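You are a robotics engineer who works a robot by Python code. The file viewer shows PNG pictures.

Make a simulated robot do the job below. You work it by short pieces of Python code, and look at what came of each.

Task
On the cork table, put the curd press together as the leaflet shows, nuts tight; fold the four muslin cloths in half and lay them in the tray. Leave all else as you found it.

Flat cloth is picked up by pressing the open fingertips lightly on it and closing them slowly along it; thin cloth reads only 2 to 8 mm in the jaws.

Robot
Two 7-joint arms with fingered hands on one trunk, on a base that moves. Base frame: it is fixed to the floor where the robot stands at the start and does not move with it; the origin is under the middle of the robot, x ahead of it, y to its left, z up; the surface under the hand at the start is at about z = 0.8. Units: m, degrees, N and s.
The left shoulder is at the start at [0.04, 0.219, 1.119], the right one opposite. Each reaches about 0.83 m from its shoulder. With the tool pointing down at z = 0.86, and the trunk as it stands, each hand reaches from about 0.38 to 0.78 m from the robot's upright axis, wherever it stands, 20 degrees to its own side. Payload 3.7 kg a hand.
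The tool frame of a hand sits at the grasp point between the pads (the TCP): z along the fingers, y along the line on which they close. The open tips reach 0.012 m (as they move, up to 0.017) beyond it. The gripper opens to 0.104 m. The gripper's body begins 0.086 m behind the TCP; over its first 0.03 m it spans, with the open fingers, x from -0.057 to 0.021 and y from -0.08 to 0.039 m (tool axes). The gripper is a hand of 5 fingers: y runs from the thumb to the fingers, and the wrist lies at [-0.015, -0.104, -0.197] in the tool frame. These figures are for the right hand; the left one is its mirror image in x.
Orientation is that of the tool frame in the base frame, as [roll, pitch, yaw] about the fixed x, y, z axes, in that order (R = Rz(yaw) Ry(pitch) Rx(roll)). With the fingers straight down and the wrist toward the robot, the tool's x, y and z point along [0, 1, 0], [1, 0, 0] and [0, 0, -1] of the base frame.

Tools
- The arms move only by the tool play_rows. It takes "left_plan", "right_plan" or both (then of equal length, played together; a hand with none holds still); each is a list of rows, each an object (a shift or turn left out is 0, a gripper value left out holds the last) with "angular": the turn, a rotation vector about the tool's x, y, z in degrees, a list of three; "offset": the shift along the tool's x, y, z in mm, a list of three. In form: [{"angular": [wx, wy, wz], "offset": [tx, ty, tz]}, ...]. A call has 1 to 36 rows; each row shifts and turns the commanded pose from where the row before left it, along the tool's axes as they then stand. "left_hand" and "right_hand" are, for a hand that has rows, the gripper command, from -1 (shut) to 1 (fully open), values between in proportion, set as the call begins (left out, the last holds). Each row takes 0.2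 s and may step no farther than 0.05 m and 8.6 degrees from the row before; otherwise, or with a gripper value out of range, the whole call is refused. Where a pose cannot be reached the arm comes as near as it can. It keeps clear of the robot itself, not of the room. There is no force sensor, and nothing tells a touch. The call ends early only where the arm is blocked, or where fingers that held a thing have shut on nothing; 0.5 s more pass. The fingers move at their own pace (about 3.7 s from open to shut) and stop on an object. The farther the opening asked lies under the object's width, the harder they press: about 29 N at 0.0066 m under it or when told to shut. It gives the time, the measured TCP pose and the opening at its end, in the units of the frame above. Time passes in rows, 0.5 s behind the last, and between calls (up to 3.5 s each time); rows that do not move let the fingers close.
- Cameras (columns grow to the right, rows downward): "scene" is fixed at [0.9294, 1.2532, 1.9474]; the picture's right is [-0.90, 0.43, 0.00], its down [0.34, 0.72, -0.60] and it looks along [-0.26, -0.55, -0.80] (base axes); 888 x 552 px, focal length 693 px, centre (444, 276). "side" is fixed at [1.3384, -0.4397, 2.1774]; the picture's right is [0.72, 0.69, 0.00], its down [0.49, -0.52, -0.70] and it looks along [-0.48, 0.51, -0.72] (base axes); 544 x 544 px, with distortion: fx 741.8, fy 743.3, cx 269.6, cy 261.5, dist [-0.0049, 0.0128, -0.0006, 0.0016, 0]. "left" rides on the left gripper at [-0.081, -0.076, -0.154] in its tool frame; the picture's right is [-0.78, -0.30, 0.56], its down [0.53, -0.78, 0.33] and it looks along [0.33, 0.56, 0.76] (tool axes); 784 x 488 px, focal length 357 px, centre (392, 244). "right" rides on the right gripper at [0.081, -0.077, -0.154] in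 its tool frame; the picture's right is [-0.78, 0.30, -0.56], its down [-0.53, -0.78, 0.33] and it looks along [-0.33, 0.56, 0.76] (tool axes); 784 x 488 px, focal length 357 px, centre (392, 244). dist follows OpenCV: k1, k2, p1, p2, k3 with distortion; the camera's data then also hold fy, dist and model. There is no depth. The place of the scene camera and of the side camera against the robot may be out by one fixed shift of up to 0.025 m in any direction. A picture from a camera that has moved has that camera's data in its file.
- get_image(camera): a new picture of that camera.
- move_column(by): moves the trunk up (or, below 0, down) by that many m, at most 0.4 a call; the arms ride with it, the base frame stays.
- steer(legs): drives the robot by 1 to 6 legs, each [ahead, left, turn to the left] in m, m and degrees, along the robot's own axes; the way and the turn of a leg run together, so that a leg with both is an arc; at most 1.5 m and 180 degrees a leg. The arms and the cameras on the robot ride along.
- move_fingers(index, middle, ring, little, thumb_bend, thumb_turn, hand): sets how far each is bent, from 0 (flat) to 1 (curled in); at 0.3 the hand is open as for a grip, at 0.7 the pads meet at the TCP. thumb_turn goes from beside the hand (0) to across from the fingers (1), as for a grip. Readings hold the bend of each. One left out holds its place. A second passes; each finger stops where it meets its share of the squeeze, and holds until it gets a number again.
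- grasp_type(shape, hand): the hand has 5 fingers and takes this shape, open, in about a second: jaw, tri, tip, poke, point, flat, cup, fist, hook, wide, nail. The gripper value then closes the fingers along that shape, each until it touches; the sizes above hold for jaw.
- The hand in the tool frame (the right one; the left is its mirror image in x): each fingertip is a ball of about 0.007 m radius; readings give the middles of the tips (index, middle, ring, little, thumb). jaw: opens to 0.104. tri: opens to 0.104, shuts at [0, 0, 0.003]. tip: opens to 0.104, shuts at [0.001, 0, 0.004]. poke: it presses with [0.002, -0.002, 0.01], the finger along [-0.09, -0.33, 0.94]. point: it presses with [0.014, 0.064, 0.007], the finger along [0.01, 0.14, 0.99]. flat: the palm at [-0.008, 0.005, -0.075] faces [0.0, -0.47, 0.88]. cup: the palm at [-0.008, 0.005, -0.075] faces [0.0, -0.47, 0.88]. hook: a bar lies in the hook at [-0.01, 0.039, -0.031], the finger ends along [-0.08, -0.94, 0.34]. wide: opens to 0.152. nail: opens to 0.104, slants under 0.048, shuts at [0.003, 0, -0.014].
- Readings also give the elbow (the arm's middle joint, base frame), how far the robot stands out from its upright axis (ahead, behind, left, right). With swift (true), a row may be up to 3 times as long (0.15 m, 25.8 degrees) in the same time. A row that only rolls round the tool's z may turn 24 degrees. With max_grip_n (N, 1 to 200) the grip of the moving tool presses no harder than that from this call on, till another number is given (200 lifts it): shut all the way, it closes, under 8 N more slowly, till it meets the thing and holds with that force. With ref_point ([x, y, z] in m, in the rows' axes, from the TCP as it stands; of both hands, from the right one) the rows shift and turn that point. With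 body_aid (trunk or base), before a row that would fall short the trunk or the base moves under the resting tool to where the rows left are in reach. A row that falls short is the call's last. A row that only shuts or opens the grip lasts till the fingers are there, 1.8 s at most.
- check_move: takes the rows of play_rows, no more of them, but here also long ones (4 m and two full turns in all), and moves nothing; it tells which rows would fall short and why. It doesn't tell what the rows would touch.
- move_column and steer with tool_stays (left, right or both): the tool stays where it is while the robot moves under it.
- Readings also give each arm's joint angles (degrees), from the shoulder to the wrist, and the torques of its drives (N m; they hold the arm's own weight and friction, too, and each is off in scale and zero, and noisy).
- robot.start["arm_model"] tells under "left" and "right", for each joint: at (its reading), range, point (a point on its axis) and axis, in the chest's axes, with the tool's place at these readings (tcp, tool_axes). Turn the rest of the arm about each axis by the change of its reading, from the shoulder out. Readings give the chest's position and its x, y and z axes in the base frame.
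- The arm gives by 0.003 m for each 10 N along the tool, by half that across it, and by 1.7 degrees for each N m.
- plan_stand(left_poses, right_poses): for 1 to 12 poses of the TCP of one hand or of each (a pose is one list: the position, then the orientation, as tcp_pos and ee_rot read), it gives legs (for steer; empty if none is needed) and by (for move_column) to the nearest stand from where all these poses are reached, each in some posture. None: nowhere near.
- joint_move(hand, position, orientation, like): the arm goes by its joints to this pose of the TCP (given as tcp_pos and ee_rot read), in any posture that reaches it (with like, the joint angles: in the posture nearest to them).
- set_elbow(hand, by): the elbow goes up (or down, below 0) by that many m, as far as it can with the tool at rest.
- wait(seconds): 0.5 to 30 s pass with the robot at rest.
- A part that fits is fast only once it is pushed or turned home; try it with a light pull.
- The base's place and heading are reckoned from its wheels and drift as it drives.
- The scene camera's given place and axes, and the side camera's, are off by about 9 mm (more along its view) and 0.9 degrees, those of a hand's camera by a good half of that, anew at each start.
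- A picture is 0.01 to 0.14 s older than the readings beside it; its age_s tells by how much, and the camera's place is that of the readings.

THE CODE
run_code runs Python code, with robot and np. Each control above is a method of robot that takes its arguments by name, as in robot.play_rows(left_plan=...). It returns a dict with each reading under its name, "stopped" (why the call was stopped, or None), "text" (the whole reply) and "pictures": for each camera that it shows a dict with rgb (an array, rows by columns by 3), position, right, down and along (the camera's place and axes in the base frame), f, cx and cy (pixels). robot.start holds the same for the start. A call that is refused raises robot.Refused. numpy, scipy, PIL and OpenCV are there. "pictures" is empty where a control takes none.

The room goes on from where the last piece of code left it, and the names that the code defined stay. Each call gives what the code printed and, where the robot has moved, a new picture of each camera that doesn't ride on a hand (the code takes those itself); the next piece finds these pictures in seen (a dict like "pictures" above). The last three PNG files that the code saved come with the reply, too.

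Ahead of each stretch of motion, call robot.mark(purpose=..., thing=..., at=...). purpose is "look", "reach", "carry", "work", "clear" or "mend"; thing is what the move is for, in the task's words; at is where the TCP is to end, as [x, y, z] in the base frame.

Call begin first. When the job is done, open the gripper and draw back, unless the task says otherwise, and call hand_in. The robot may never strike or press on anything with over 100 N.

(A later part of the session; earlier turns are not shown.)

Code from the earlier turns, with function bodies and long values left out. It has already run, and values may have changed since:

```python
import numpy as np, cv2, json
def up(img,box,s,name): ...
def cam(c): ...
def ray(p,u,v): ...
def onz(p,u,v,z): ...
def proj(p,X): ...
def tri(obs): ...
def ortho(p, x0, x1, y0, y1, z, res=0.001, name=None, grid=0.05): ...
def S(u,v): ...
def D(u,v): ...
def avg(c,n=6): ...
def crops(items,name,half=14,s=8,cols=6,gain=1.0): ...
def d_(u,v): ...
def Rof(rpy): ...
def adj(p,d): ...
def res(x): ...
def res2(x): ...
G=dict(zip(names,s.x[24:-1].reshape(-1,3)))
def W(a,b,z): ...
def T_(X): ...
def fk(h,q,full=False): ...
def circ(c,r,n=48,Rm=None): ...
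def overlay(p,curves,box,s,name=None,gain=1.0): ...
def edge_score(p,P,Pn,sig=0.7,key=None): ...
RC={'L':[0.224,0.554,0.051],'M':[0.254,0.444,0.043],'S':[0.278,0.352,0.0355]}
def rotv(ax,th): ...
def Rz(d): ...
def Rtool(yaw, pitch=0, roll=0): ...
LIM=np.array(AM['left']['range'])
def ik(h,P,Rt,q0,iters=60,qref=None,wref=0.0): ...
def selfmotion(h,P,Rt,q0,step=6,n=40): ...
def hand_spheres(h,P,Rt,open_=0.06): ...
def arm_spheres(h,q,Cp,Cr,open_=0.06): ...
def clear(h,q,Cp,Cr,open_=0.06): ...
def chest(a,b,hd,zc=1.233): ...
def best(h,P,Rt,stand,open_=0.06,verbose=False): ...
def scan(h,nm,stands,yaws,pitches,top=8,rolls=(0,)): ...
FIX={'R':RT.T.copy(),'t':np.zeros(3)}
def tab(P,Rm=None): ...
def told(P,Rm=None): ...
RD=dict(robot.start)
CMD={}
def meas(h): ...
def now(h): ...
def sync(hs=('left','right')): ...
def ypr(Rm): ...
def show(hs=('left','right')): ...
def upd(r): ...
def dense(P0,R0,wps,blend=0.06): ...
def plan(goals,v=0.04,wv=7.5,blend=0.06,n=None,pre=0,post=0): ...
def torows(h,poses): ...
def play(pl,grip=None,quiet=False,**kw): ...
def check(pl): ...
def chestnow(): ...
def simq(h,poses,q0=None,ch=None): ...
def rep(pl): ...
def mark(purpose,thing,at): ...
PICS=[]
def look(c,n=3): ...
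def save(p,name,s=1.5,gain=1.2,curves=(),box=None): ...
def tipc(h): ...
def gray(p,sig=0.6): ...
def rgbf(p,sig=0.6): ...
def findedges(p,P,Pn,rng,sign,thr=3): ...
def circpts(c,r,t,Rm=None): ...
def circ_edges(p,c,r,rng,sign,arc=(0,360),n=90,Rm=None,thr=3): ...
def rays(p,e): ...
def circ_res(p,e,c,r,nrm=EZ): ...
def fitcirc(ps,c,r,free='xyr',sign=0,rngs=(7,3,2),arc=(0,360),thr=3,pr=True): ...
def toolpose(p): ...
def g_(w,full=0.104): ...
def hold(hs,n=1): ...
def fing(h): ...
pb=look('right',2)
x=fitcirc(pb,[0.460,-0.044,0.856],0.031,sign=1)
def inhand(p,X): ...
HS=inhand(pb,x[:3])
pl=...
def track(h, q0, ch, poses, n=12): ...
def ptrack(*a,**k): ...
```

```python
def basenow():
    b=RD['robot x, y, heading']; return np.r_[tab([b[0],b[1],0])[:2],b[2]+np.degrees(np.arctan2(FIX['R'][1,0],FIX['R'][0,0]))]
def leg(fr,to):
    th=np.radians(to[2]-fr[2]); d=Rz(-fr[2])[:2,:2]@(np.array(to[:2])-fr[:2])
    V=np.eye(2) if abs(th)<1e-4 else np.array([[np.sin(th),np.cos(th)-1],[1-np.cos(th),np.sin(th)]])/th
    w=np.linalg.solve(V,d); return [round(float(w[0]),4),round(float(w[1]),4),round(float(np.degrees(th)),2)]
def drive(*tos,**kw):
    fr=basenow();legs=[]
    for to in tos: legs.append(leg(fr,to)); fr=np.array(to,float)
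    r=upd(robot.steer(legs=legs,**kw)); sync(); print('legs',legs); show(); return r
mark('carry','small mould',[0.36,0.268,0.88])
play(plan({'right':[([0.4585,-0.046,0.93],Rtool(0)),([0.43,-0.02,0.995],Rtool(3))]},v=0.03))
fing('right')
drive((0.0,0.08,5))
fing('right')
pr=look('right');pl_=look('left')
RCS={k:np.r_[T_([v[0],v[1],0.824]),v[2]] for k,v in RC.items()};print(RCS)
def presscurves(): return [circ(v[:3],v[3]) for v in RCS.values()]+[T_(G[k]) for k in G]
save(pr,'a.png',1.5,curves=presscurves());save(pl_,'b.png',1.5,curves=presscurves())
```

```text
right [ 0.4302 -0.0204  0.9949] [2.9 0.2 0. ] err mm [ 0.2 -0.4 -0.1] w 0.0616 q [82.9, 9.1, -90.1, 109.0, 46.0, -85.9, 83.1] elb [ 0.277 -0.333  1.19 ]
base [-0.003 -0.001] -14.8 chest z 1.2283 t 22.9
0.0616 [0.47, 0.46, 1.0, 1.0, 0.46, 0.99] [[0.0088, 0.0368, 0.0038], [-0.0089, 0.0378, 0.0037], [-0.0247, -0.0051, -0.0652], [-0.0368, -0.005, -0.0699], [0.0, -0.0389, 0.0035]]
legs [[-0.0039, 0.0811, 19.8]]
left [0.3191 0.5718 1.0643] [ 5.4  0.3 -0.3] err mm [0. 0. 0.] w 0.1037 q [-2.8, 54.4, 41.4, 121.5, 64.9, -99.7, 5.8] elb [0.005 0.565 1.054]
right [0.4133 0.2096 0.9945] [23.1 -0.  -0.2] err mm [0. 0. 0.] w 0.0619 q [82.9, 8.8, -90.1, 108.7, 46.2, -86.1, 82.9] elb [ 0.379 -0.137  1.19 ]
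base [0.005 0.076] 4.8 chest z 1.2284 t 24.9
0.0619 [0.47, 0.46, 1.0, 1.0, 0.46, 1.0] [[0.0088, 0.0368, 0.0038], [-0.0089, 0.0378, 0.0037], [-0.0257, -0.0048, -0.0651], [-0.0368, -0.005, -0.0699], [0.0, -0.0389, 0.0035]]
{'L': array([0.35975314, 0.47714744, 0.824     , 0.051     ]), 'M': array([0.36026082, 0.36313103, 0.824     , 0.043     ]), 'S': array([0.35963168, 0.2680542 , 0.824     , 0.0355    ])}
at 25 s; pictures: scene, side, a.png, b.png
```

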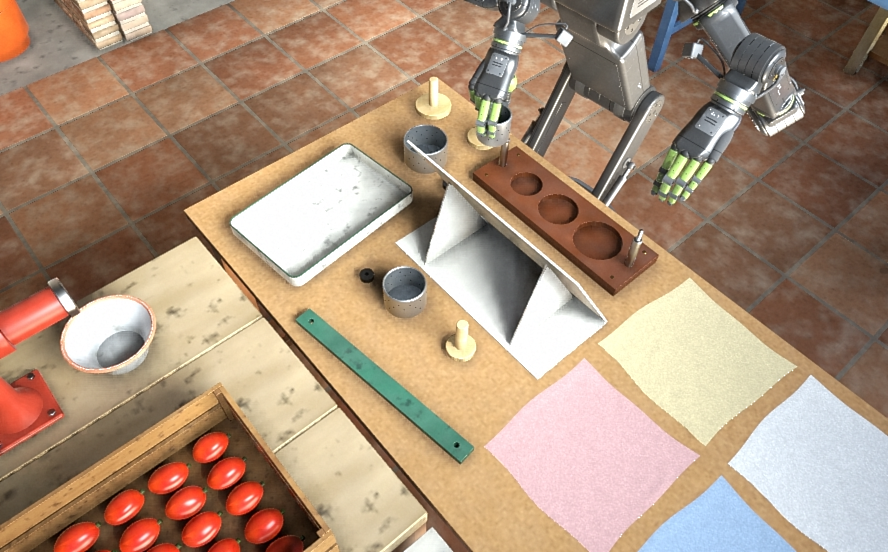

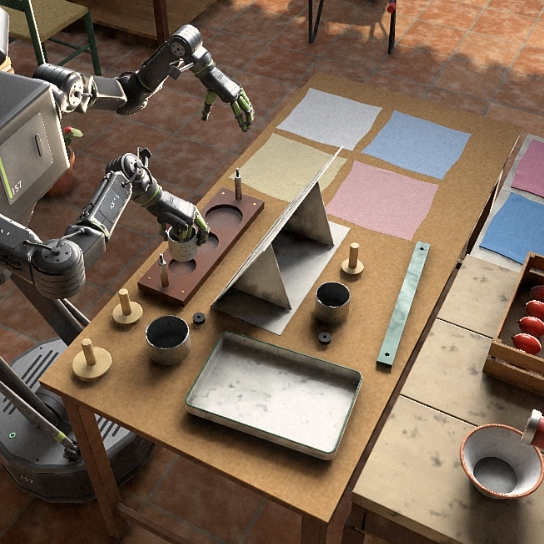

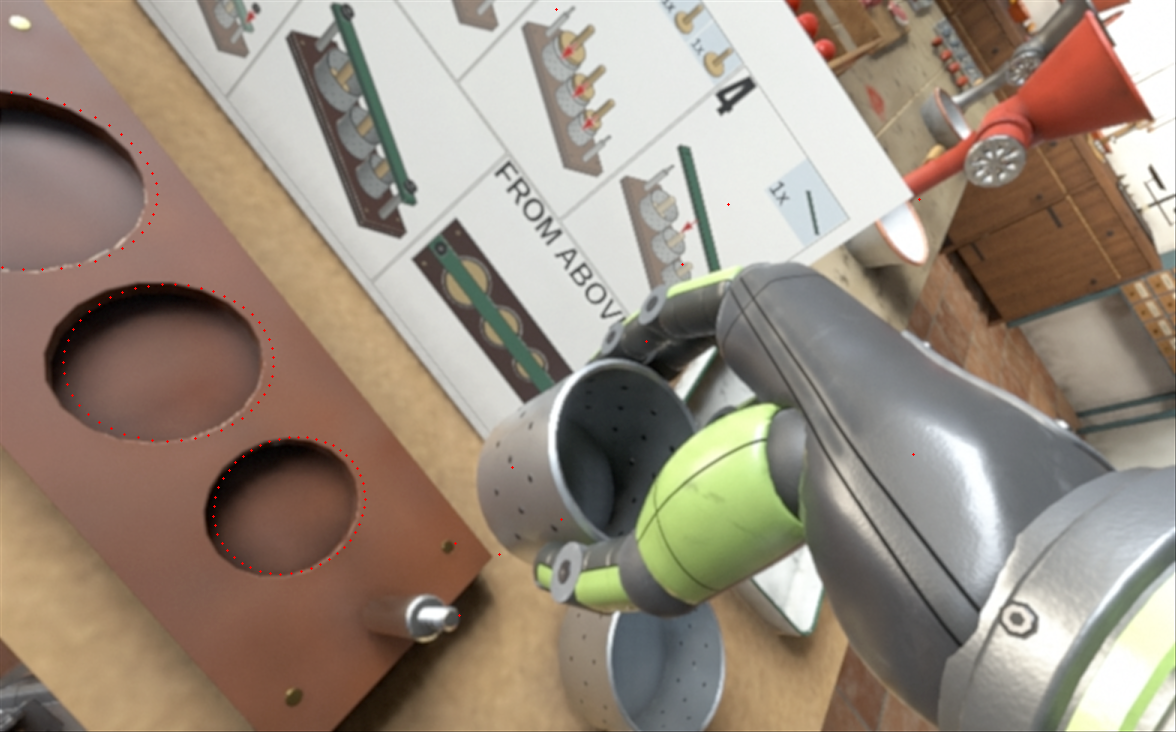

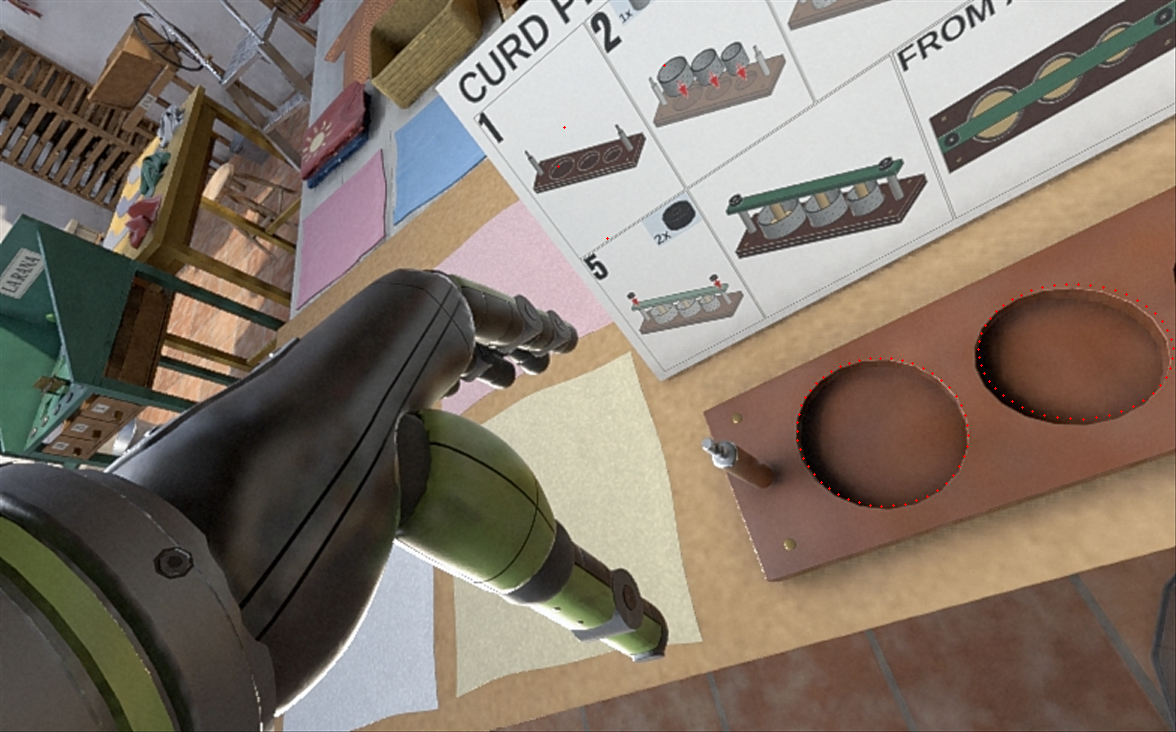

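```python
ZB=0.822
for nm,pp in(('right',pr),('left',pl_),('left1',PICS[4]),('left0',PICS[2]),('scene',look('scene',4)),('side',look('side',4))):
    print(nm)
    for k,v in RCS.items():
        uv=proj(pp,v[:3])[0]
        if 0<uv[0]<784 and 0<uv[1]<488:
            c=v[:3]+([-0.005,0.004,0] if nm=='right' else 0); c[2]=ZB
            print(k,end=''); xx=fitcirc(pp,c,v[3],sign=0,rngs=(5,3,2) if nm[:4] not in('scen','side') else (2,2))
            if nm=='right' and k=='S': xS=xx
x=fitcirc(pr,toolpose(pr)[0]+toolpose(pr)[1]@HS,0.031,'xy',sign=1); print(inhand(pr,x[:3]))
tgt=xS[:3]-Rtool(22)@HS; tgt[2]=0.878; print(tgt)
pl=plan({'right':[([tgt[0]+0.004,tgt[1]+0.002,0.98],Rtool(22)),(tgt,Rtool(22))]},v=0.025,blend=0.03); rep(pl)
print(np.array([tab(p_[0]) for p_ in pl['right']]).round(3))
```

```text
right
L  fit [0.3553 0.4806 0.822  0.0509] n 47 inl 42 med 0.21
M  fit [0.3556 0.3673 0.822  0.0434] n 90 inl 88 med 0.17
S  fit [0.3565 0.2698 0.822  0.0353] n 90 inl 84 med 0.17
left
L  fit [0.359  0.4784 0.822  0.051 ] n 90 inl 75 med 0.2
M  fit [0.3589 0.366  0.822  0.0432] n 90 inl 86 med 0.14
left1
M  fit [0.3624 0.364  0.822  0.0432] n 56 inl 55 med 0.13
S  fit [0.3619 0.2676 0.822  0.0352] n 90 inl 79 med 0.19
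left0
M  fit [0.3628 0.3638 0.822  0.0431] n 46 inl 46 med 0.1
S  fit [0.3621 0.2675 0.822  0.0353] n 90 inl 86 med 0.15
scene
L  fit [0.3589 0.477  0.822  0.0512] n 90 inl 64 med 0.29
M  fit [0.3589 0.3633 0.822  0.0433] n 90 inl 70 med 0.14
S  fit [0.3591 0.2662 0.822  0.0353] n 90 inl 56 med 0.33
side
L  fit [0.359  0.4784 0.822  0.052 ] n 69 inl 54 med 0.19
M  fit [0.3607 0.367  0.822  0.042 ] n 61 inl 29 med 0.54
S  fit [0.3588 0.2692 0.822  0.0355] n 64 inl 36 med 0.36
  fit [0.4162 0.209  1.0117 0.031 ] n 62 inl 44 med 0.16
[-0.00218031  0.00237582 -0.01697554]
[0.35387209 0.27178521 0.878     ]
right 10 rows; max ik err 0.0001 min leaflet clr 0.084 q end [  71.   -6. -103.   97.   33.  -83.   95.] elbow end [ 0.35 -0.06  1.12] min margin 17
every row is in reach
right fingertips at the last pose, as now bent (base frame): [[0.295, 0.383, 0.874], [0.307, 0.369, 0.874], [0.283, 0.331, 0.943], [0.289, 0.321, 0.948], [0.24, 0.33, 0.875]]
[[0.409 0.215 0.993]
 [0.399 0.227 0.991]
 [0.384 0.243 0.987]
 [0.37  0.259 0.982]
 [0.36  0.271 0.967]
 [0.357 0.273 0.945]
 [0.356 0.273 0.923]
 [0.355 0.272 0.901]
 [0.354 0.272 0.885]
 [0.354 0.272 0.878]]
at 25 s; pictures: scene, side
```

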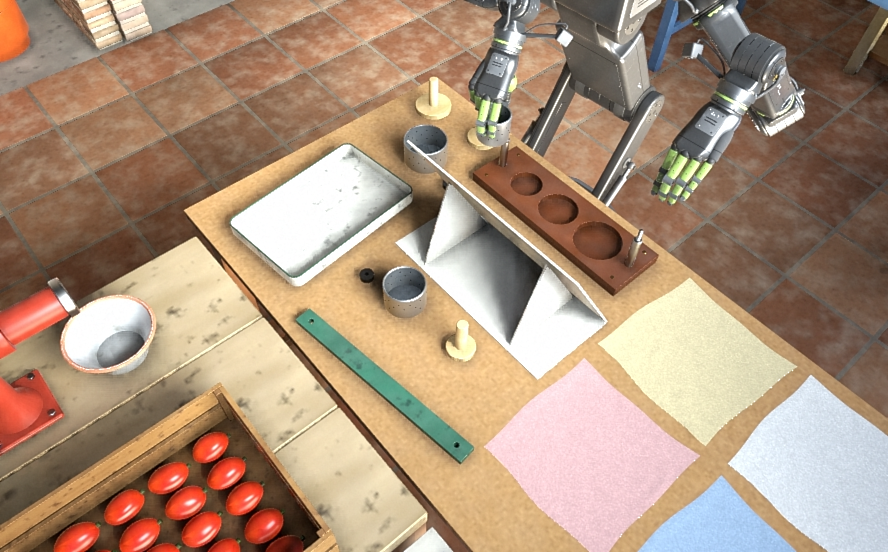

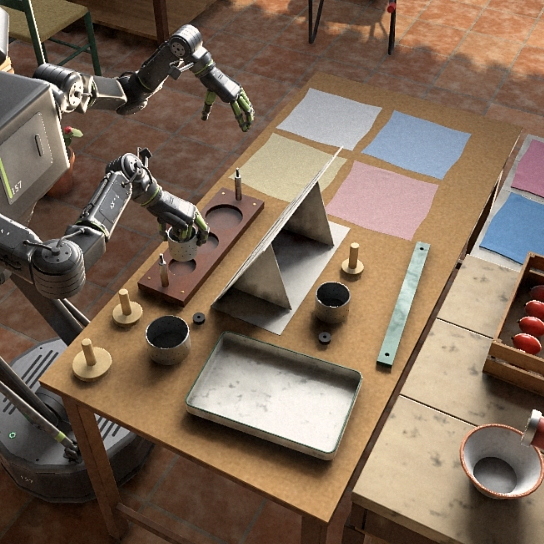

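```python
play(pl)
pc=look('right',3); P,Rm=toolpose(pc)
xm=fitcirc(pc,P+Rm@HS,0.031,'xy',sign=1); print('in hand',inhand(pc,xm[:3]))
xM=fitcirc(pc,[0.3556,0.3673,ZB],0.0432,'xyz',sign=0,rngs=(6,3,2))
xS=fitcirc(pc,[0.3565,0.2698,ZB],0.0353,'xy',sign=0,rngs=(6,3,2),arc=(60,210))
save(pc,'a.png',2.6,curves=[circ(xm[:3],0.031),circ(xm[:3]-[0,0,0.06],0.034),circ(xM[:3],xM[3]),circ(xS[:3],xS[3])],box=(60,130,560,488),gain=1.4)
```

```text
right [0.3539 0.2705 0.8785] [22.2 -0.  -0.1] err mm [ 0.  -1.3  0.5] w 0.0616 q [59.7, -3.8, -92.7, 98.0, 23.1, -89.6, 83.5] elb [ 0.33  -0.071  1.069]
base [0.005 0.076] 4.8 chest z 1.228 t 27.3
  fit [0.3572 0.27   0.8957 0.031 ] n 60 inl 41 med 0.14
in hand [-0.00212041  0.00259933 -0.01697854]
  fit [0.3547 0.367  0.8239 0.0432] n 90 inl 89 med 0.16
  fit [0.3563 0.2696 0.822  0.0353] n 90 inl 83 med 0.09
at 27 s; pictures: scene, side, a.png
```

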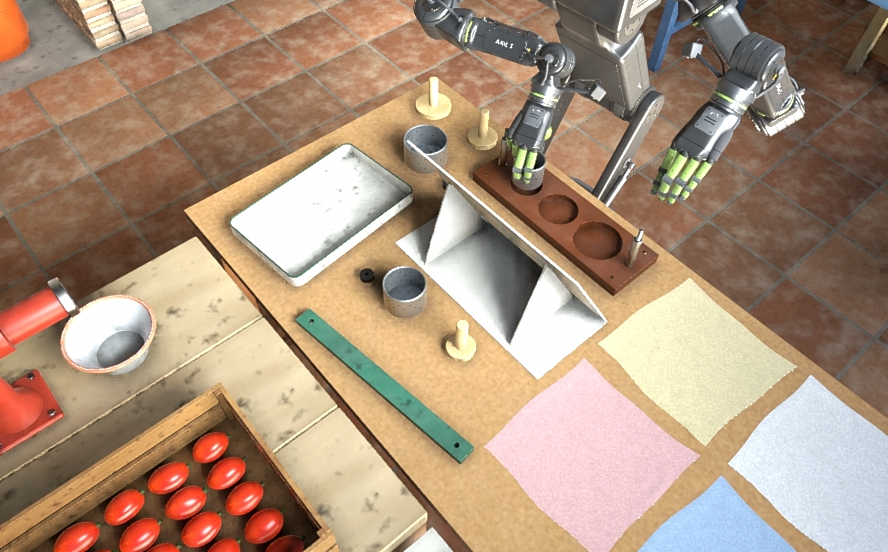

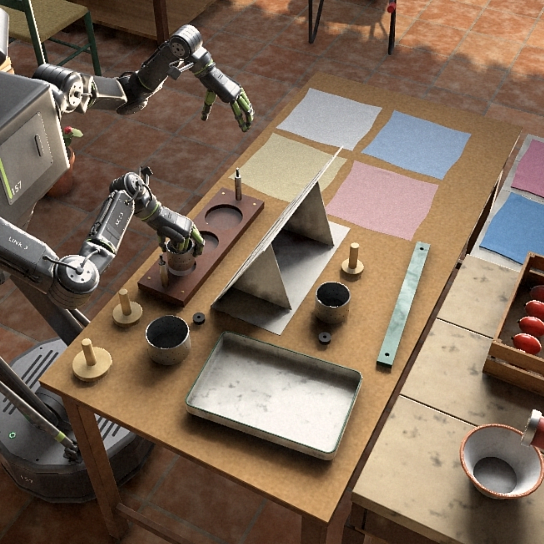

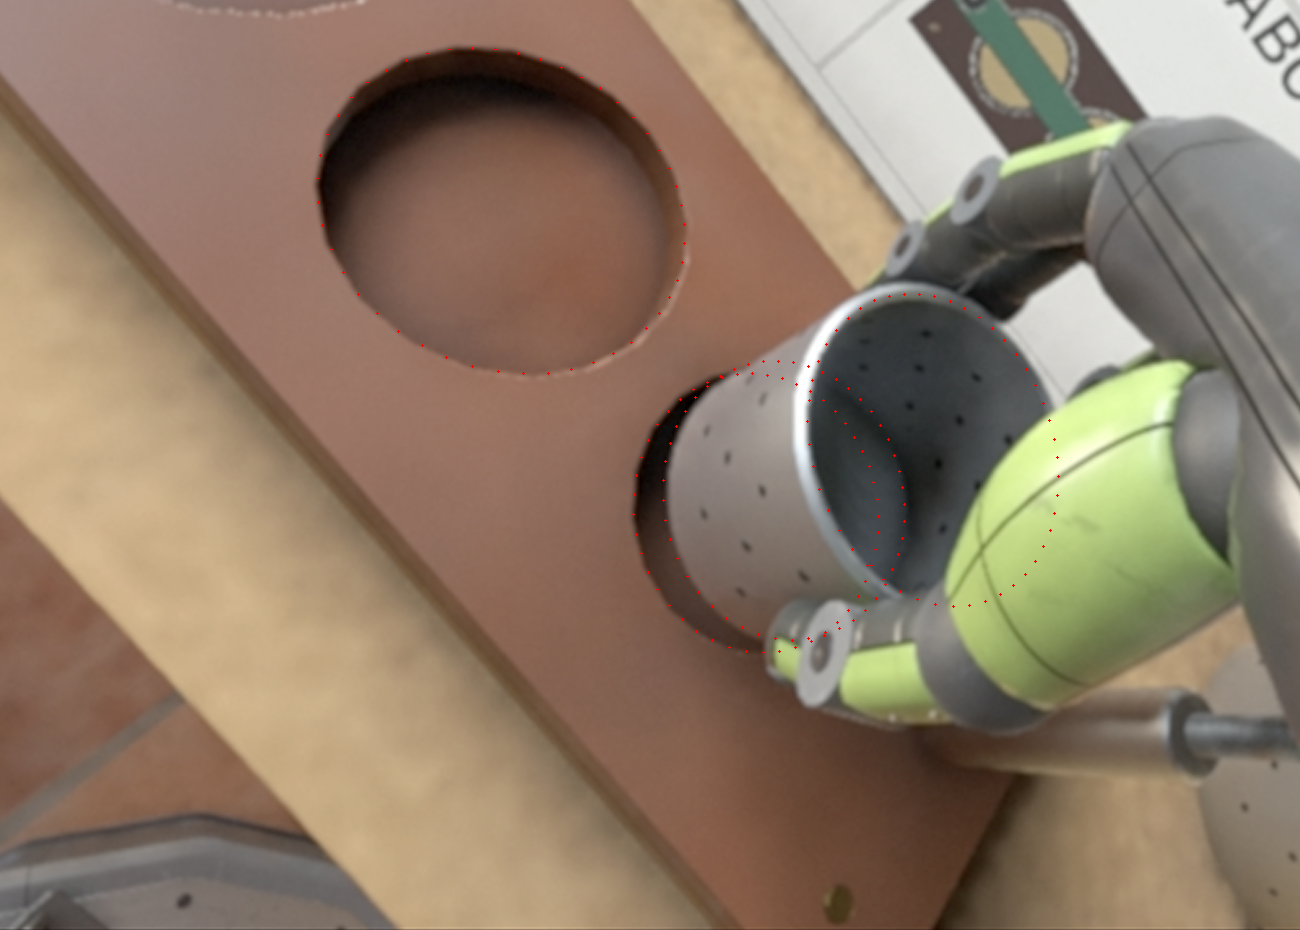

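```python
def rel(h,d,Rm=None):
    P,R_=tab(*CMD[h]); return (P+np.array(d,float),R_ if Rm is None else Rm)
def tq(h): return np.array(RD[h+'_joint torques'])
mark('carry','small mould',[0.354,0.271,0.85])
t0=tq('right')
play(plan({'right':[rel('right',[0,0.0003,-0.029])]},v=0.008)); print(tq('right')-t0); fing('right')
pd=look('right',3); P,Rm=toolpose(pd)
xm=fitcirc(pd,P+Rm@HS,0.031,'xyz',sign=1); print('in hand',inhand(pd,xm[:3]))
save(pd,'a.png',2.6,curves=[circ(xm[:3],0.031)],box=(60,100,560,460),gain=1.4)
```

```text
right [0.3538 0.2717 0.8511] [21.8  0.4  0.2] err mm [-0.1 -0.4  2.1] w 0.0616 q [54.6, -3.6, -92.5, 95.2, 17.7, -87.3, 82.0] elb [ 0.315 -0.073  1.045]
base [0.005 0.076] 4.8 chest z 1.2277 t 28.9
[-1.84  0.68 -1.43  0.29  0.51 -0.16 -0.02]
0.0616 [0.47, 0.46, 1.0, 1.0, 0.46, 1.0] [[0.0088, 0.0368, 0.0038], [-0.0089, 0.0378, 0.0037], [-0.0257, -0.0048, -0.0651], [-0.0368, -0.005, -0.0699], [0.0, -0.0389, 0.0035]]
  fit [0.3582 0.2699 0.8667 0.031 ] n 54 inl 46 med 0.15
in hand [-0.00352891  0.00328772 -0.01534854]
at 29 s; pictures: scene, side, a.png
```

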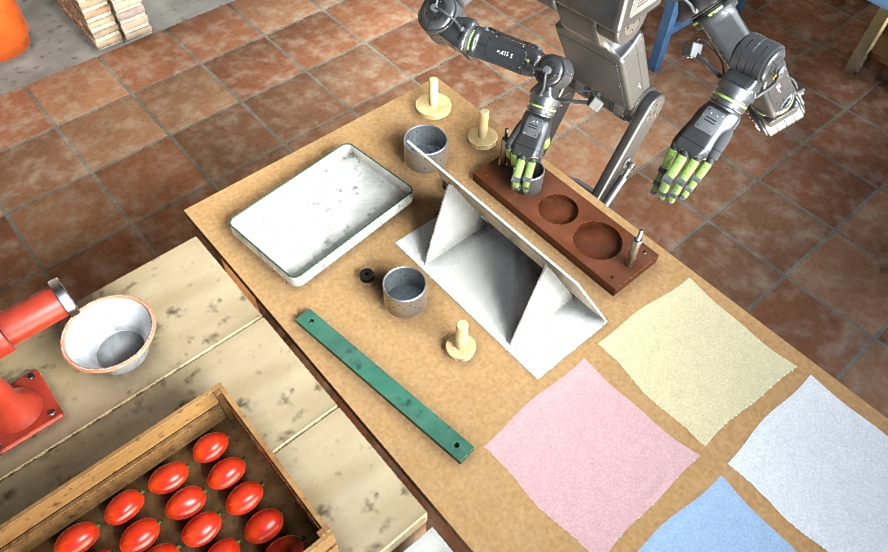

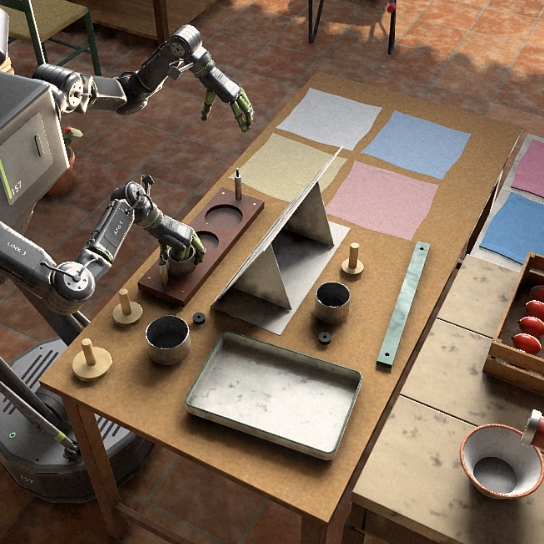

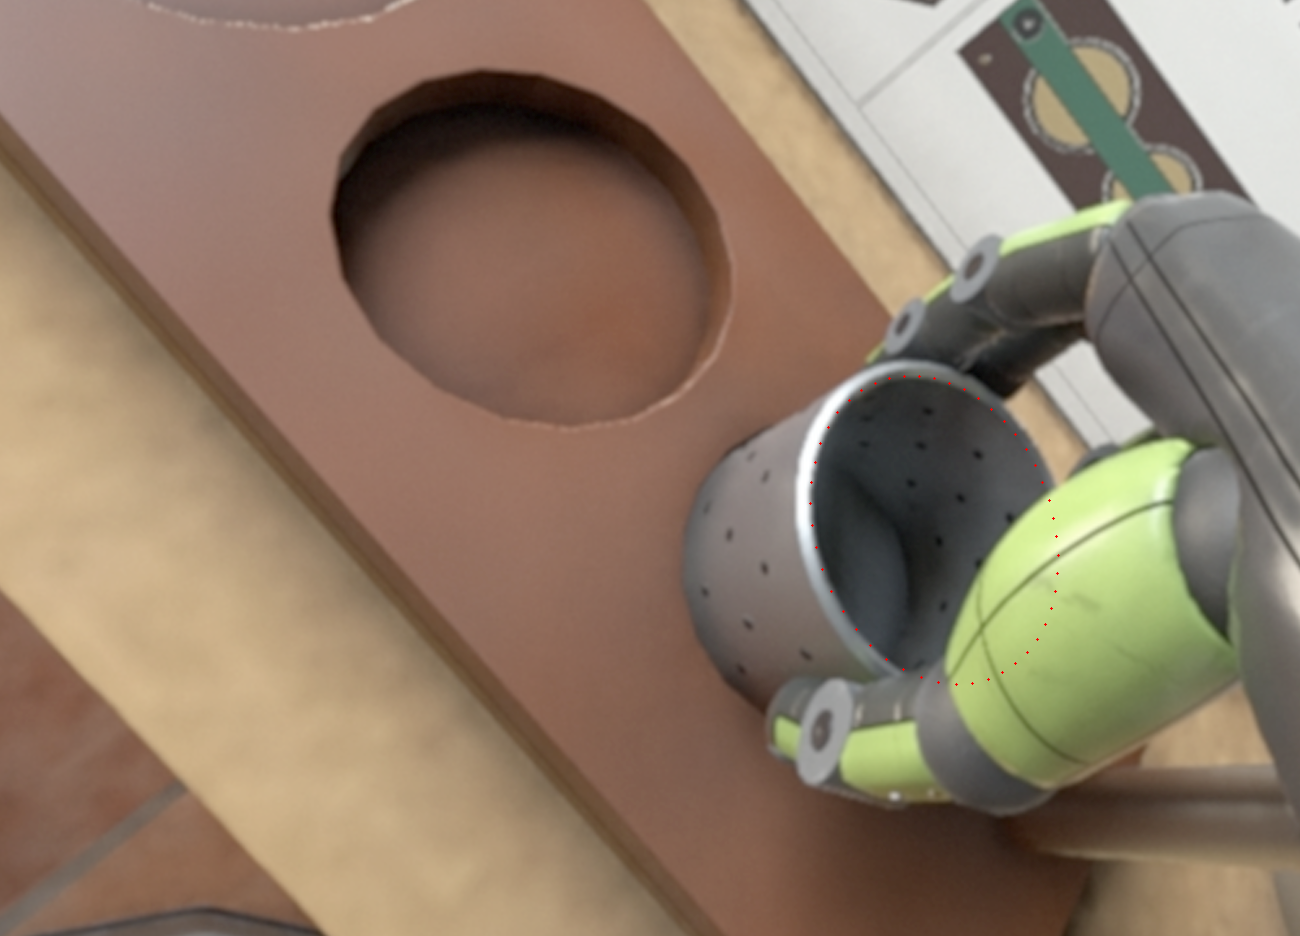

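```python
xM=fitcirc(pd,[0.3547,0.367,0.8239],0.0432,'xyz',sign=0,rngs=(4,3,2))
cur=[circ(xM[:3]-[0,0,dz],0.0432,40) for dz in(0,0.012)]
save(pd,'a.png',6,curves=cur,box=(170,110,360,280),gain=2.2)
```

```text
fit [0.3543 0.3669 0.8242 0.0432] n 90 inl 89 med 0.16
at 29 s; pictures: a.png
```

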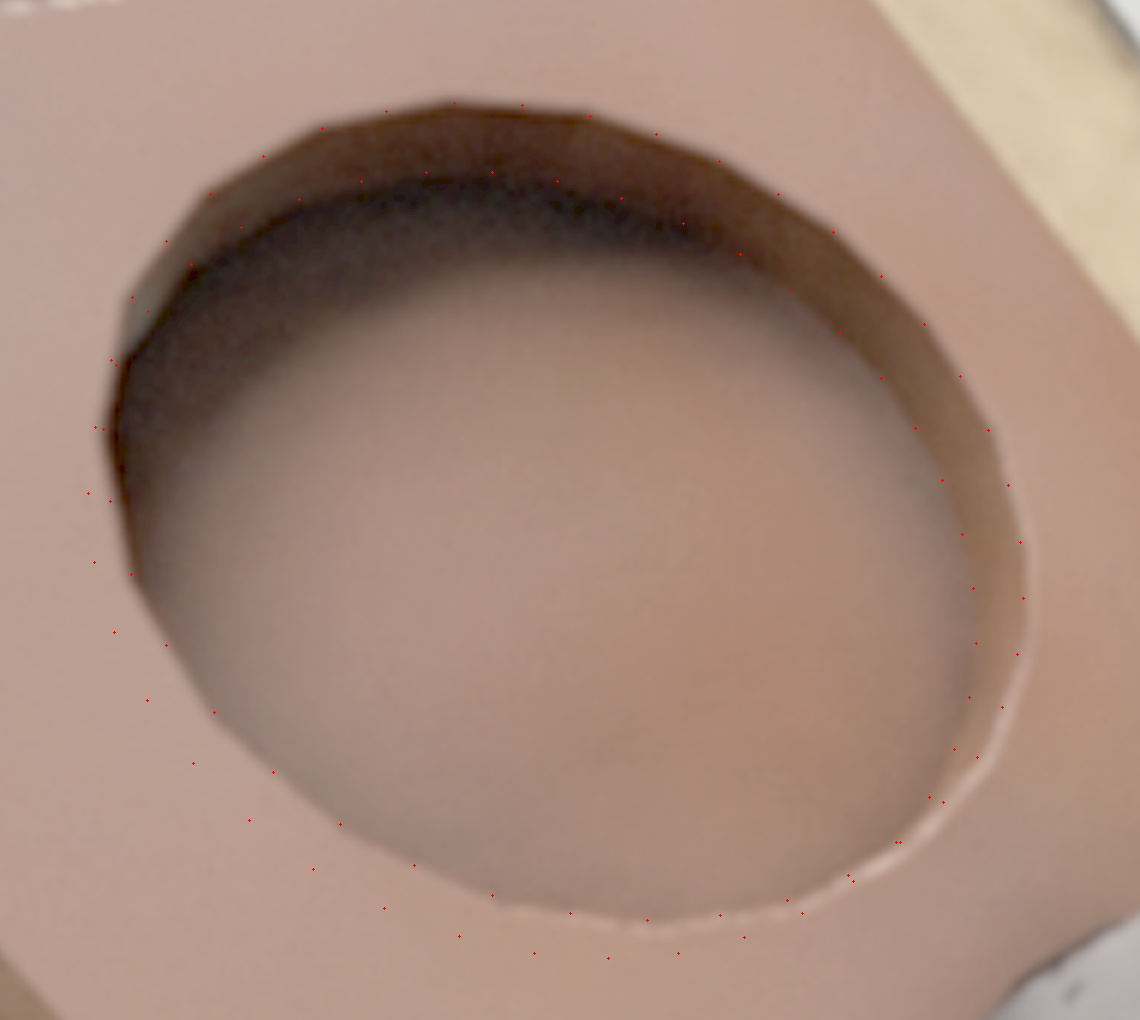

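```python
q0=RD['right_joint angles']
for stand in[(0.0,0.2,20),(-0.03,0.22,15),(-0.03,0.15,25),(-0.05,0.25,10)]:
    ch=chest(*stand,1.228); print(stand)
    ptrack('right',[70,10,-90,100,35,-80,80],ch,[([0.36,0.477,1.0],Rtool(30)),([0.36,0.477,0.85],Rtool(30)),([0.36,0.363,0.85],Rtool(20)),([0.36,0.268,0.89],Rtool(20)),([0.337,-0.08,0.97],Rtool(-20)),([0.337,-0.08,0.87],Rtool(-20)),([0.323,0.076,0.87],Rtool(0))])
```

```text
(0.0, 0.2, 20)
    q [ 78.  -3. -84.  96.  41. -94.  83.] err 0.0 margin 20 j 2 clr 0.075 elb [0.39 0.14 1.16]
    q [ 65.  -3. -97.  86.  28. -79.  88.] err 0.0 margin 20 j 2 clr 0.065 elb [0.37 0.14 1.09]
    q [ 63.  13. -99. 108.  23. -91. 100.] err 0.0 margin 22 j 2 clr 0.064 elb [0.39 0.05 1.08]
    q [ 66.  30. -99. 129.  24. -95. 100.] err 0.0 margin 15 j 4 clr 0.066 elb [ 0.4  -0.04  1.11]
    q [ 66. 120. -97. 144.  27. -72.  99.] err 0.173 margin 0 j 4 clr 0.089 elb [ 0.09 -0.31  1.28]
    q [  60.   97. -118.  144.    0.  -74.  120.] err 0.157 margin 0 j 4 clr 0.299 elb [ 0.2  -0.3   1.23]
    q [  60.   61. -115.  144.    5.  -97.  118.] err 0.061 margin 0 j 4 clr 0.156 elb [ 0.34 -0.2   1.14]
(-0.03, 0.22, 15)
    q [ 78.  -3. -84.  93.  43. -89.  77.] err 0.0 margin 20 j 2 clr 0.083 elb [0.35 0.13 1.17]
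    q [ 65.  -3. -97.  83.  29. -75.  82.] err 0.0 margin 20 j 2 clr 0.065 elb [0.33 0.13 1.09]
    q [ 64.  14. -98. 105.  24. -85.  93.] err 0.0 margin 21 j 2 clr 0.064 elb [0.35 0.03 1.09]
    q [ 67.  32. -97. 125.  26. -87.  93.] err 0.0 margin 19 j 4 clr 0.066 elb [ 0.35 -0.06  1.12]
    q [ 70. 106. -92. 144.  35. -74.  93.] err 0.073 margin 0 j 4 clr 0.089 elb [ 0.08 -0.3   1.25]
    q [  60.   93. -108.  140.   10.  -69.  111.] err 0.058 margin 0 j 4 clr 0.303 elb [ 0.14 -0.29  1.22]
    q [  61.   64. -107.  144.   10.  -87.  107.] err 0.005 margin 0 j 4 clr 0.158 elb [ 0.26 -0.22  1.15]
(-0.03, 0.15, 25)
    q [ 79.  -4. -83.  84.  42. -89.  79.] err 0.0 margin 19 j 2 clr 0.117 elb [0.36 0.13 1.17]
    q [ 66.  -5. -94.  73.  30. -75.  84.] err 0.0 margin 18 j 2 clr 0.065 elb [0.34 0.13 1.1 ]
    q [ 64.  12. -95.  99.  26. -88.  97.] err 0.0 margin 20 j 2 clr 0.064 elb [0.37 0.04 1.09]
    q [ 66.  29. -95. 121.  27. -93.  99.] err 0.0 margin 22 j 6 clr 0.066 elb [ 0.39 -0.05  1.11]
    q [ 63. 108. -92. 144.  30. -85. 109.] err 0.155 margin 0 j 4 clr 0.089 elb [ 0.16 -0.34  1.26]
    q [  52.   89. -107.  144.    6.  -83.  125.] err 0.148 margin 0 j 4 clr 0.296 elb [ 0.25 -0.32  1.21]
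    q [  56.   56. -104.  144.   12. -101.  118.] err 0.039 margin 0 j 4 clr 0.156 elb [ 0.35 -0.2   1.12]
(-0.05, 0.25, 10)
    q [ 79.  -2. -85.  93.  44. -85.  73.] err 0.0 margin 21 j 2 clr 0.087 elb [0.33 0.12 1.17]
    q [ 65.  -3. -97.  83.  30. -71.  77.] err 0.0 margin 20 j 2 clr 0.065 elb [0.3  0.12 1.09]
    q [ 64.  15. -97. 104.  25. -80.  88.] err 0.0 margin 22 j 2 clr 0.064 elb [0.31 0.03 1.09]
    q [ 68.  33. -96. 122.  27. -81.  86.] err 0.0 margin 22 j 4 clr 0.066 elb [ 0.31 -0.07  1.12]
    q [ 72.  99. -90. 142.  39. -70.  85.] err 0.0 margin 0 j 4 clr 0.089 elb [ 0.05 -0.28  1.24]
    q [  62.   90. -103.  133.   17.  -63.  101.] err 0.0 margin 2 j 4 clr 0.303 elb [ 0.1  -0.27  1.21]
    q [  62.   66. -103.  139.   14.  -78.   99.] err 0.0 margin 5 j 4 clr 0.158 elb [ 0.2  -0.22  1.16]
at 29 s; pictures: none, as the robot has not moved
```

```python
chA=chestnow()
for stand,yw in[((0.12,0.17,65),110),((0.13,0.17,70),115),((0.13,0.2,70),115),((0.12,0.14,70),110),((0.14,0.18,60),115)]:
    ch=chest(*stand,1.228); print(stand,yw)
    Ph=np.array([0.77,0.22,1.11]);Rh=Rtool(yw)
    Pp=chA[0]+chA[1]@ch[1].T@(Ph-ch[0]);Rp=chA[1]@ch[1].T@Rh; print('  park',Pp.round(3),ypr(Rp).round(0))
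    q=ptrack('right',RD['right_joint angles'],chA,[([0.354,0.272,1.0],Rtool(22)),([0.45,0,1.05],Rtool(30)),(Pp,Rp)])
    ptrack('right',q,ch,[([0.755,0.329,0.92],Rh),([0.755,0.329,0.84],Rh)])
```

```text
(0.12, 0.17, 65) 110
  park [ 0.374 -0.455  1.111] [50. -0. -0.]
    q [  67.   -8.  -78.  104.   31. -104.   77.] err 0.0 margin 11 j 6 clr 0.078 elb [ 0.34 -0.05  1.11]
    q [ 65.  45. -56. 126.  57. -87.  45.] err 0.0 margin 11 j 6 clr 0.125 elb [ 0.3  -0.33  1.14]
    q [ 56. 105. -52.  81. 131. -80. -66.] err 0.0 margin 15 j 4 clr 0.222 elb [ 0.04 -0.45  1.28]
    q [ 48.  86. -66.  79. 127. -54. -70.] err 0.0 margin 33 j 5 clr 0.048 elb [0.64 0.01 1.21]
    q [ 42.  79. -69.  71. 132. -47. -80.] err 0.0 margin 32 j 5 clr 0.046 elb [0.64 0.03 1.17]
(0.13, 0.17, 70) 115
  park [ 0.322 -0.477  1.111] [50. -0. -0.]
    q [  67.   -8.  -78.  104.   31. -104.   77.] err 0.0 margin 11 j 6 clr 0.078 elb [ 0.34 -0.05  1.11]
    q [ 65.  45. -56. 126.  57. -87.  45.] err 0.0 margin 11 j 6 clr 0.125 elb [ 0.3  -0.33  1.14]
    q [ 61. 113. -61.  83. 136. -81. -73.] err 0.0 margin 12 j 4 clr 0.225 elb [ 0.   -0.44  1.29]
    q [ 56.  94. -79.  82. 135. -52. -78.] err 0.0 margin 28 j 5 clr 0.057 elb [0.65 0.02 1.23]
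    q [ 50.  86. -85.  74. 145. -45. -91.] err 0.0 margin 19 j 5 clr 0.055 elb [0.66 0.05 1.2 ]
(0.13, 0.2, 70) 115
  park [ 0.295 -0.489  1.111] [50. -0. -0.]
    q [  67.   -8.  -78.  104.   31. -104.   77.] err 0.0 margin 11 j 6 clr 0.078 elb [ 0.34 -0.05  1.11]
    q [ 65.  45. -56. 126.  57. -87.  45.] err 0.0 margin 11 j 6 clr 0.125 elb [ 0.3  -0.33  1.14]
    q [ 63. 116. -64.  83. 137. -83. -77.] err 0.0 margin 11 j 4 clr 0.227 elb [-0.02 -0.44  1.29]
    q [ 60.  98. -86.  84. 138. -52. -82.] err 0.0 margin 26 j 5 clr 0.057 elb [0.64 0.03 1.24]
    q [ 56.  90. -95.  76. 150. -45. -96.] err 0.0 margin 14 j 5 clr 0.055 elb [0.66 0.07 1.21]
(0.12, 0.14, 70) 110
  park [ 0.353 -0.473  1.111] [45. -0. -0.]
    q [  67.   -8.  -78.  104.   31. -104.   77.] err 0.0 margin 11 j 6 clr 0.078 elb [ 0.34 -0.05  1.11]
    q [ 65.  45. -56. 126.  57. -87.  45.] err 0.0 margin 11 j 6 clr 0.125 elb [ 0.3  -0.33  1.14]
    q [ 59. 109. -57.  82. 133. -78. -66.] err 0.0 margin 13 j 4 clr 0.224 elb [ 0.02 -0.45  1.28]
    q [ 52.  90. -73.  79. 131. -51. -70.] err 0.0 margin 31 j 5 clr 0.048 elb [0.65 0.01 1.22]
    q [ 46.  83. -77.  71. 140. -44. -82.] err 0.0 margin 24 j 5 clr 0.046 elb [0.65 0.04 1.19]
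(0.14, 0.18, 60) 115
  park [ 0.4   -0.41   1.111] [60. -0. -0.]
    q [  67.   -8.  -78.  104.   31. -104.   77.] err 0.0 margin 11 j 6 clr 0.078 elb [ 0.34 -0.05  1.11]
    q [ 65.  45. -56. 126.  57. -87.  45.] err 0.0 margin 11 j 6 clr 0.125 elb [ 0.3  -0.33  1.14]
    q [ 54.  97. -44.  83. 127. -85. -66.] err 0.0 margin 16 j 4 clr 0.217 elb [ 0.08 -0.45  1.26]
    q [ 45.  78. -56.  80. 118. -60. -68.] err 0.0 margin 33 j 6 clr 0.057 elb [0.65 0.   1.18]
    q [ 39.  72. -58.  72. 121. -54. -77.] err 0.0 margin 43 j 5 clr 0.055 elb [0.65 0.02 1.15]
at 29 s; pictures: none, as the robot has not moved
```

```python
mark('clear','small mould',[0.354,0.272,0.99])
play(plan({'right':[rel('right',[0,0,0.002])]},n=1,post=1),grip={'right':g_(0.088)},quiet=True); fing('right')
upd(robot.grasp_type(shape='wide',hand='left')); fing('left')
STB=(0.13,0.17,65); chB=chest(*STB,1.228); chA=chestnow()
Ph=np.array([0.77,0.22,1.11]);Rh=Rtool(112)
Pp=chA[0]+chA[1]@chB[1].T@(Ph-chB[0]);Rp=chA[1]@chB[1].T@Rh
plr=plan({'right':[([0.356,0.275,0.985],Rtool(22)),([0.45,0.0,1.05],Rtool(30)),(Pp,Rp)]},v=0.043,blend=0.04)
N=len(plr['right'])
pll=plan({'left':[([0.40,0.33,1.06],Rtool(-12)),([0.455,0.06,1.0],Rtool(-30)),([0.458,0.047,0.905],Rtool(-30))]},n=N-3,pre=7)
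plr['right']+=[plr['right'][-1]]*4
pl={**plr,**pll}; rep(pl)
oa=simq('right',pl['right']);ob=simq('left',pl['left']);ch=chestnow()
def armgap(qa,qb,ch):
    c1,r1=arm_spheres('right',qa,*ch);c2,r2=arm_spheres('left',qb,*ch)
    return (np.linalg.norm(c1[:,None]-c2[None],axis=2)-r1[:,None]-r2[None]).min()
print([round(armgap(a[0],b[0],ch),2) for a,b in zip(oa,ob)])
```

```text
0.0868 [0.38, 0.38, 1.0, 1.0, 0.36, 0.98] [[0.009, 0.0484, 0.005], [-0.0092, 0.049, 0.0041], [-0.0244, -0.0049, -0.064], [-0.0378, -0.0064, -0.0679], [-0.0004, -0.0498, 0.0031]]
0.1505 [0.14, 0.17, 0.17, 0.07, 0.0, 1.0] [[-0.0065, 0.0822, -0.0142], [0.0111, 0.0819, -0.0121], [0.0279, 0.0789, -0.0139], [0.0451, 0.0729, -0.0318], [-0.0012, -0.0836, -0.0136]]
right 27 rows; max ik err 0.0001 min leaflet clr 0.077 q end [ 58. 105. -53.  83. 131. -81. -67.] elbow end [ 0.04 -0.45  1.28] min margin 13
left 27 rows; max ik err 0.0001 min leaflet clr 0.091 q end [ 44.  10. -60. 101.  25. -81.  33.] elbow end [0.24 0.36 1.01] min margin 11
every row is in reach
left fingertips at the last pose, as now bent (base frame): [[0.508, 0.135, 0.92], [0.512, 0.151, 0.918], [0.514, 0.168, 0.92], [0.512, 0.186, 0.938], [0.35, 0.182, 0.92]]
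right fingertips at the last pose, as now bent (base frame): [[0.484, -0.287, 1.105], [0.5, -0.294, 1.105], [0.493, -0.353, 1.165], [0.504, -0.358, 1.172], [0.452, -0.385, 1.106]]
[np.float64(0.19), np.float64(0.18), np.float64(0.16), np.float64(0.14), np.float64(0.17), np.float64(0.19), np.float64(0.21), np.float64(0.24), np.float64(0.27), np.float64(0.3), np.float64(0.32), np.float64(0.32), np.float64(0.32), np.float64(0.32), np.float64(0.32), np.float64(0.32), np.float64(0.32), np.float64(0.32), np.float64(0.31), np.float64(0.3), np.float64(0.28), np.float64(0.27), np.float64(0.26), np.float64(0.26), np.float64(0.27), np.float64(0.27), np.float64(0.28)]
at 31 s; pictures: scene, side
```

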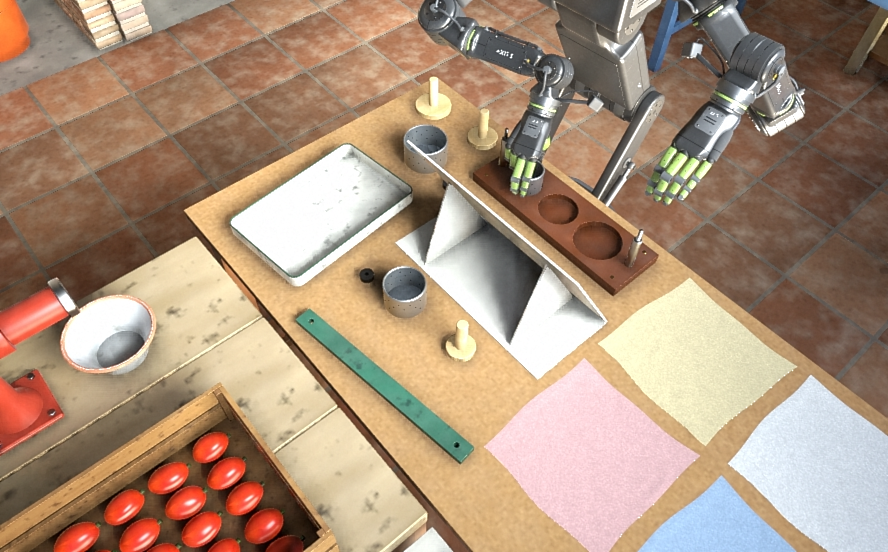

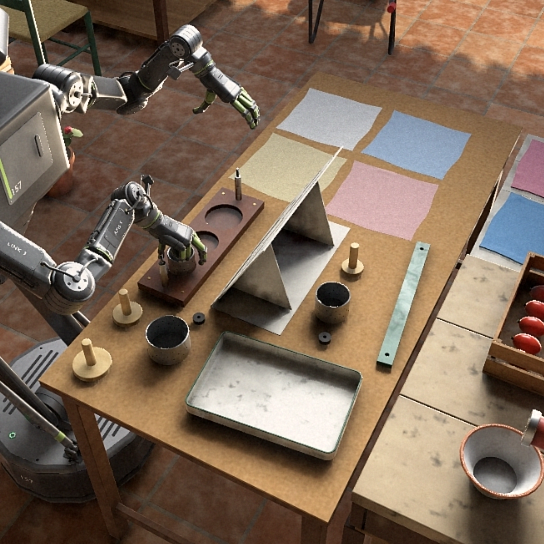

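```python
mark('reach','large mould',[0.458,0.047,0.905])
play(pl,grip={'left':g_(0.124,0.152),'right':1}); fing('left')
pa=look('left',3)
x=fitcirc(pa,[0.458,0.048,0.86],0.046,'xyr',sign=1,rngs=(12,5,2))
x=fitcirc(pa,x[:3],0.046,'xyz',sign=1,rngs=(3,2))
save(pa,'a.png',1.6,curves=[circ(x[:3],x[3]),circ(x[:3]-[0,0,0.06],0.049),tipc('left')]+presscurves())
```

```text
right [ 0.3691 -0.4483  1.1086] [52.4 -0.1 -0. ] err mm [-0.4 -1.8 -2. ] w 0.0958 q [76.4, 103.1, -65.6, 84.0, 125.1, -85.0, -63.6] elb [ 0.041 -0.453  1.25 ]
left [0.457  0.0452 0.907 ] [-29.9  -0.2   0. ] err mm [-1.  -1.8  2. ] w 0.121 q [46.7, 11.3, -63.8, 101.9, 27.1, -79.6, 36.0] elb [0.252 0.366 1.02 ]
base [0.005 0.076] 4.8 chest z 1.2286 t 37.2
0.121 [0.25, 0.25, 0.23, 0.21, 0.01, 0.98] [[-0.0064, 0.0691, -0.0037], [0.0106, 0.0687, -0.0021], [0.0279, 0.0701, -0.0061], [0.0415, 0.064, -0.0236], [-0.0006, -0.0703, -0.0038]]
  fit [0.4618 0.0433 0.86   0.0446] n 86 inl 75 med 0.09
  fit [0.4653 0.0444 0.8538 0.046 ] n 86 inl 74 med 0.1
at 38 s; pictures: scene, side, a.png
```

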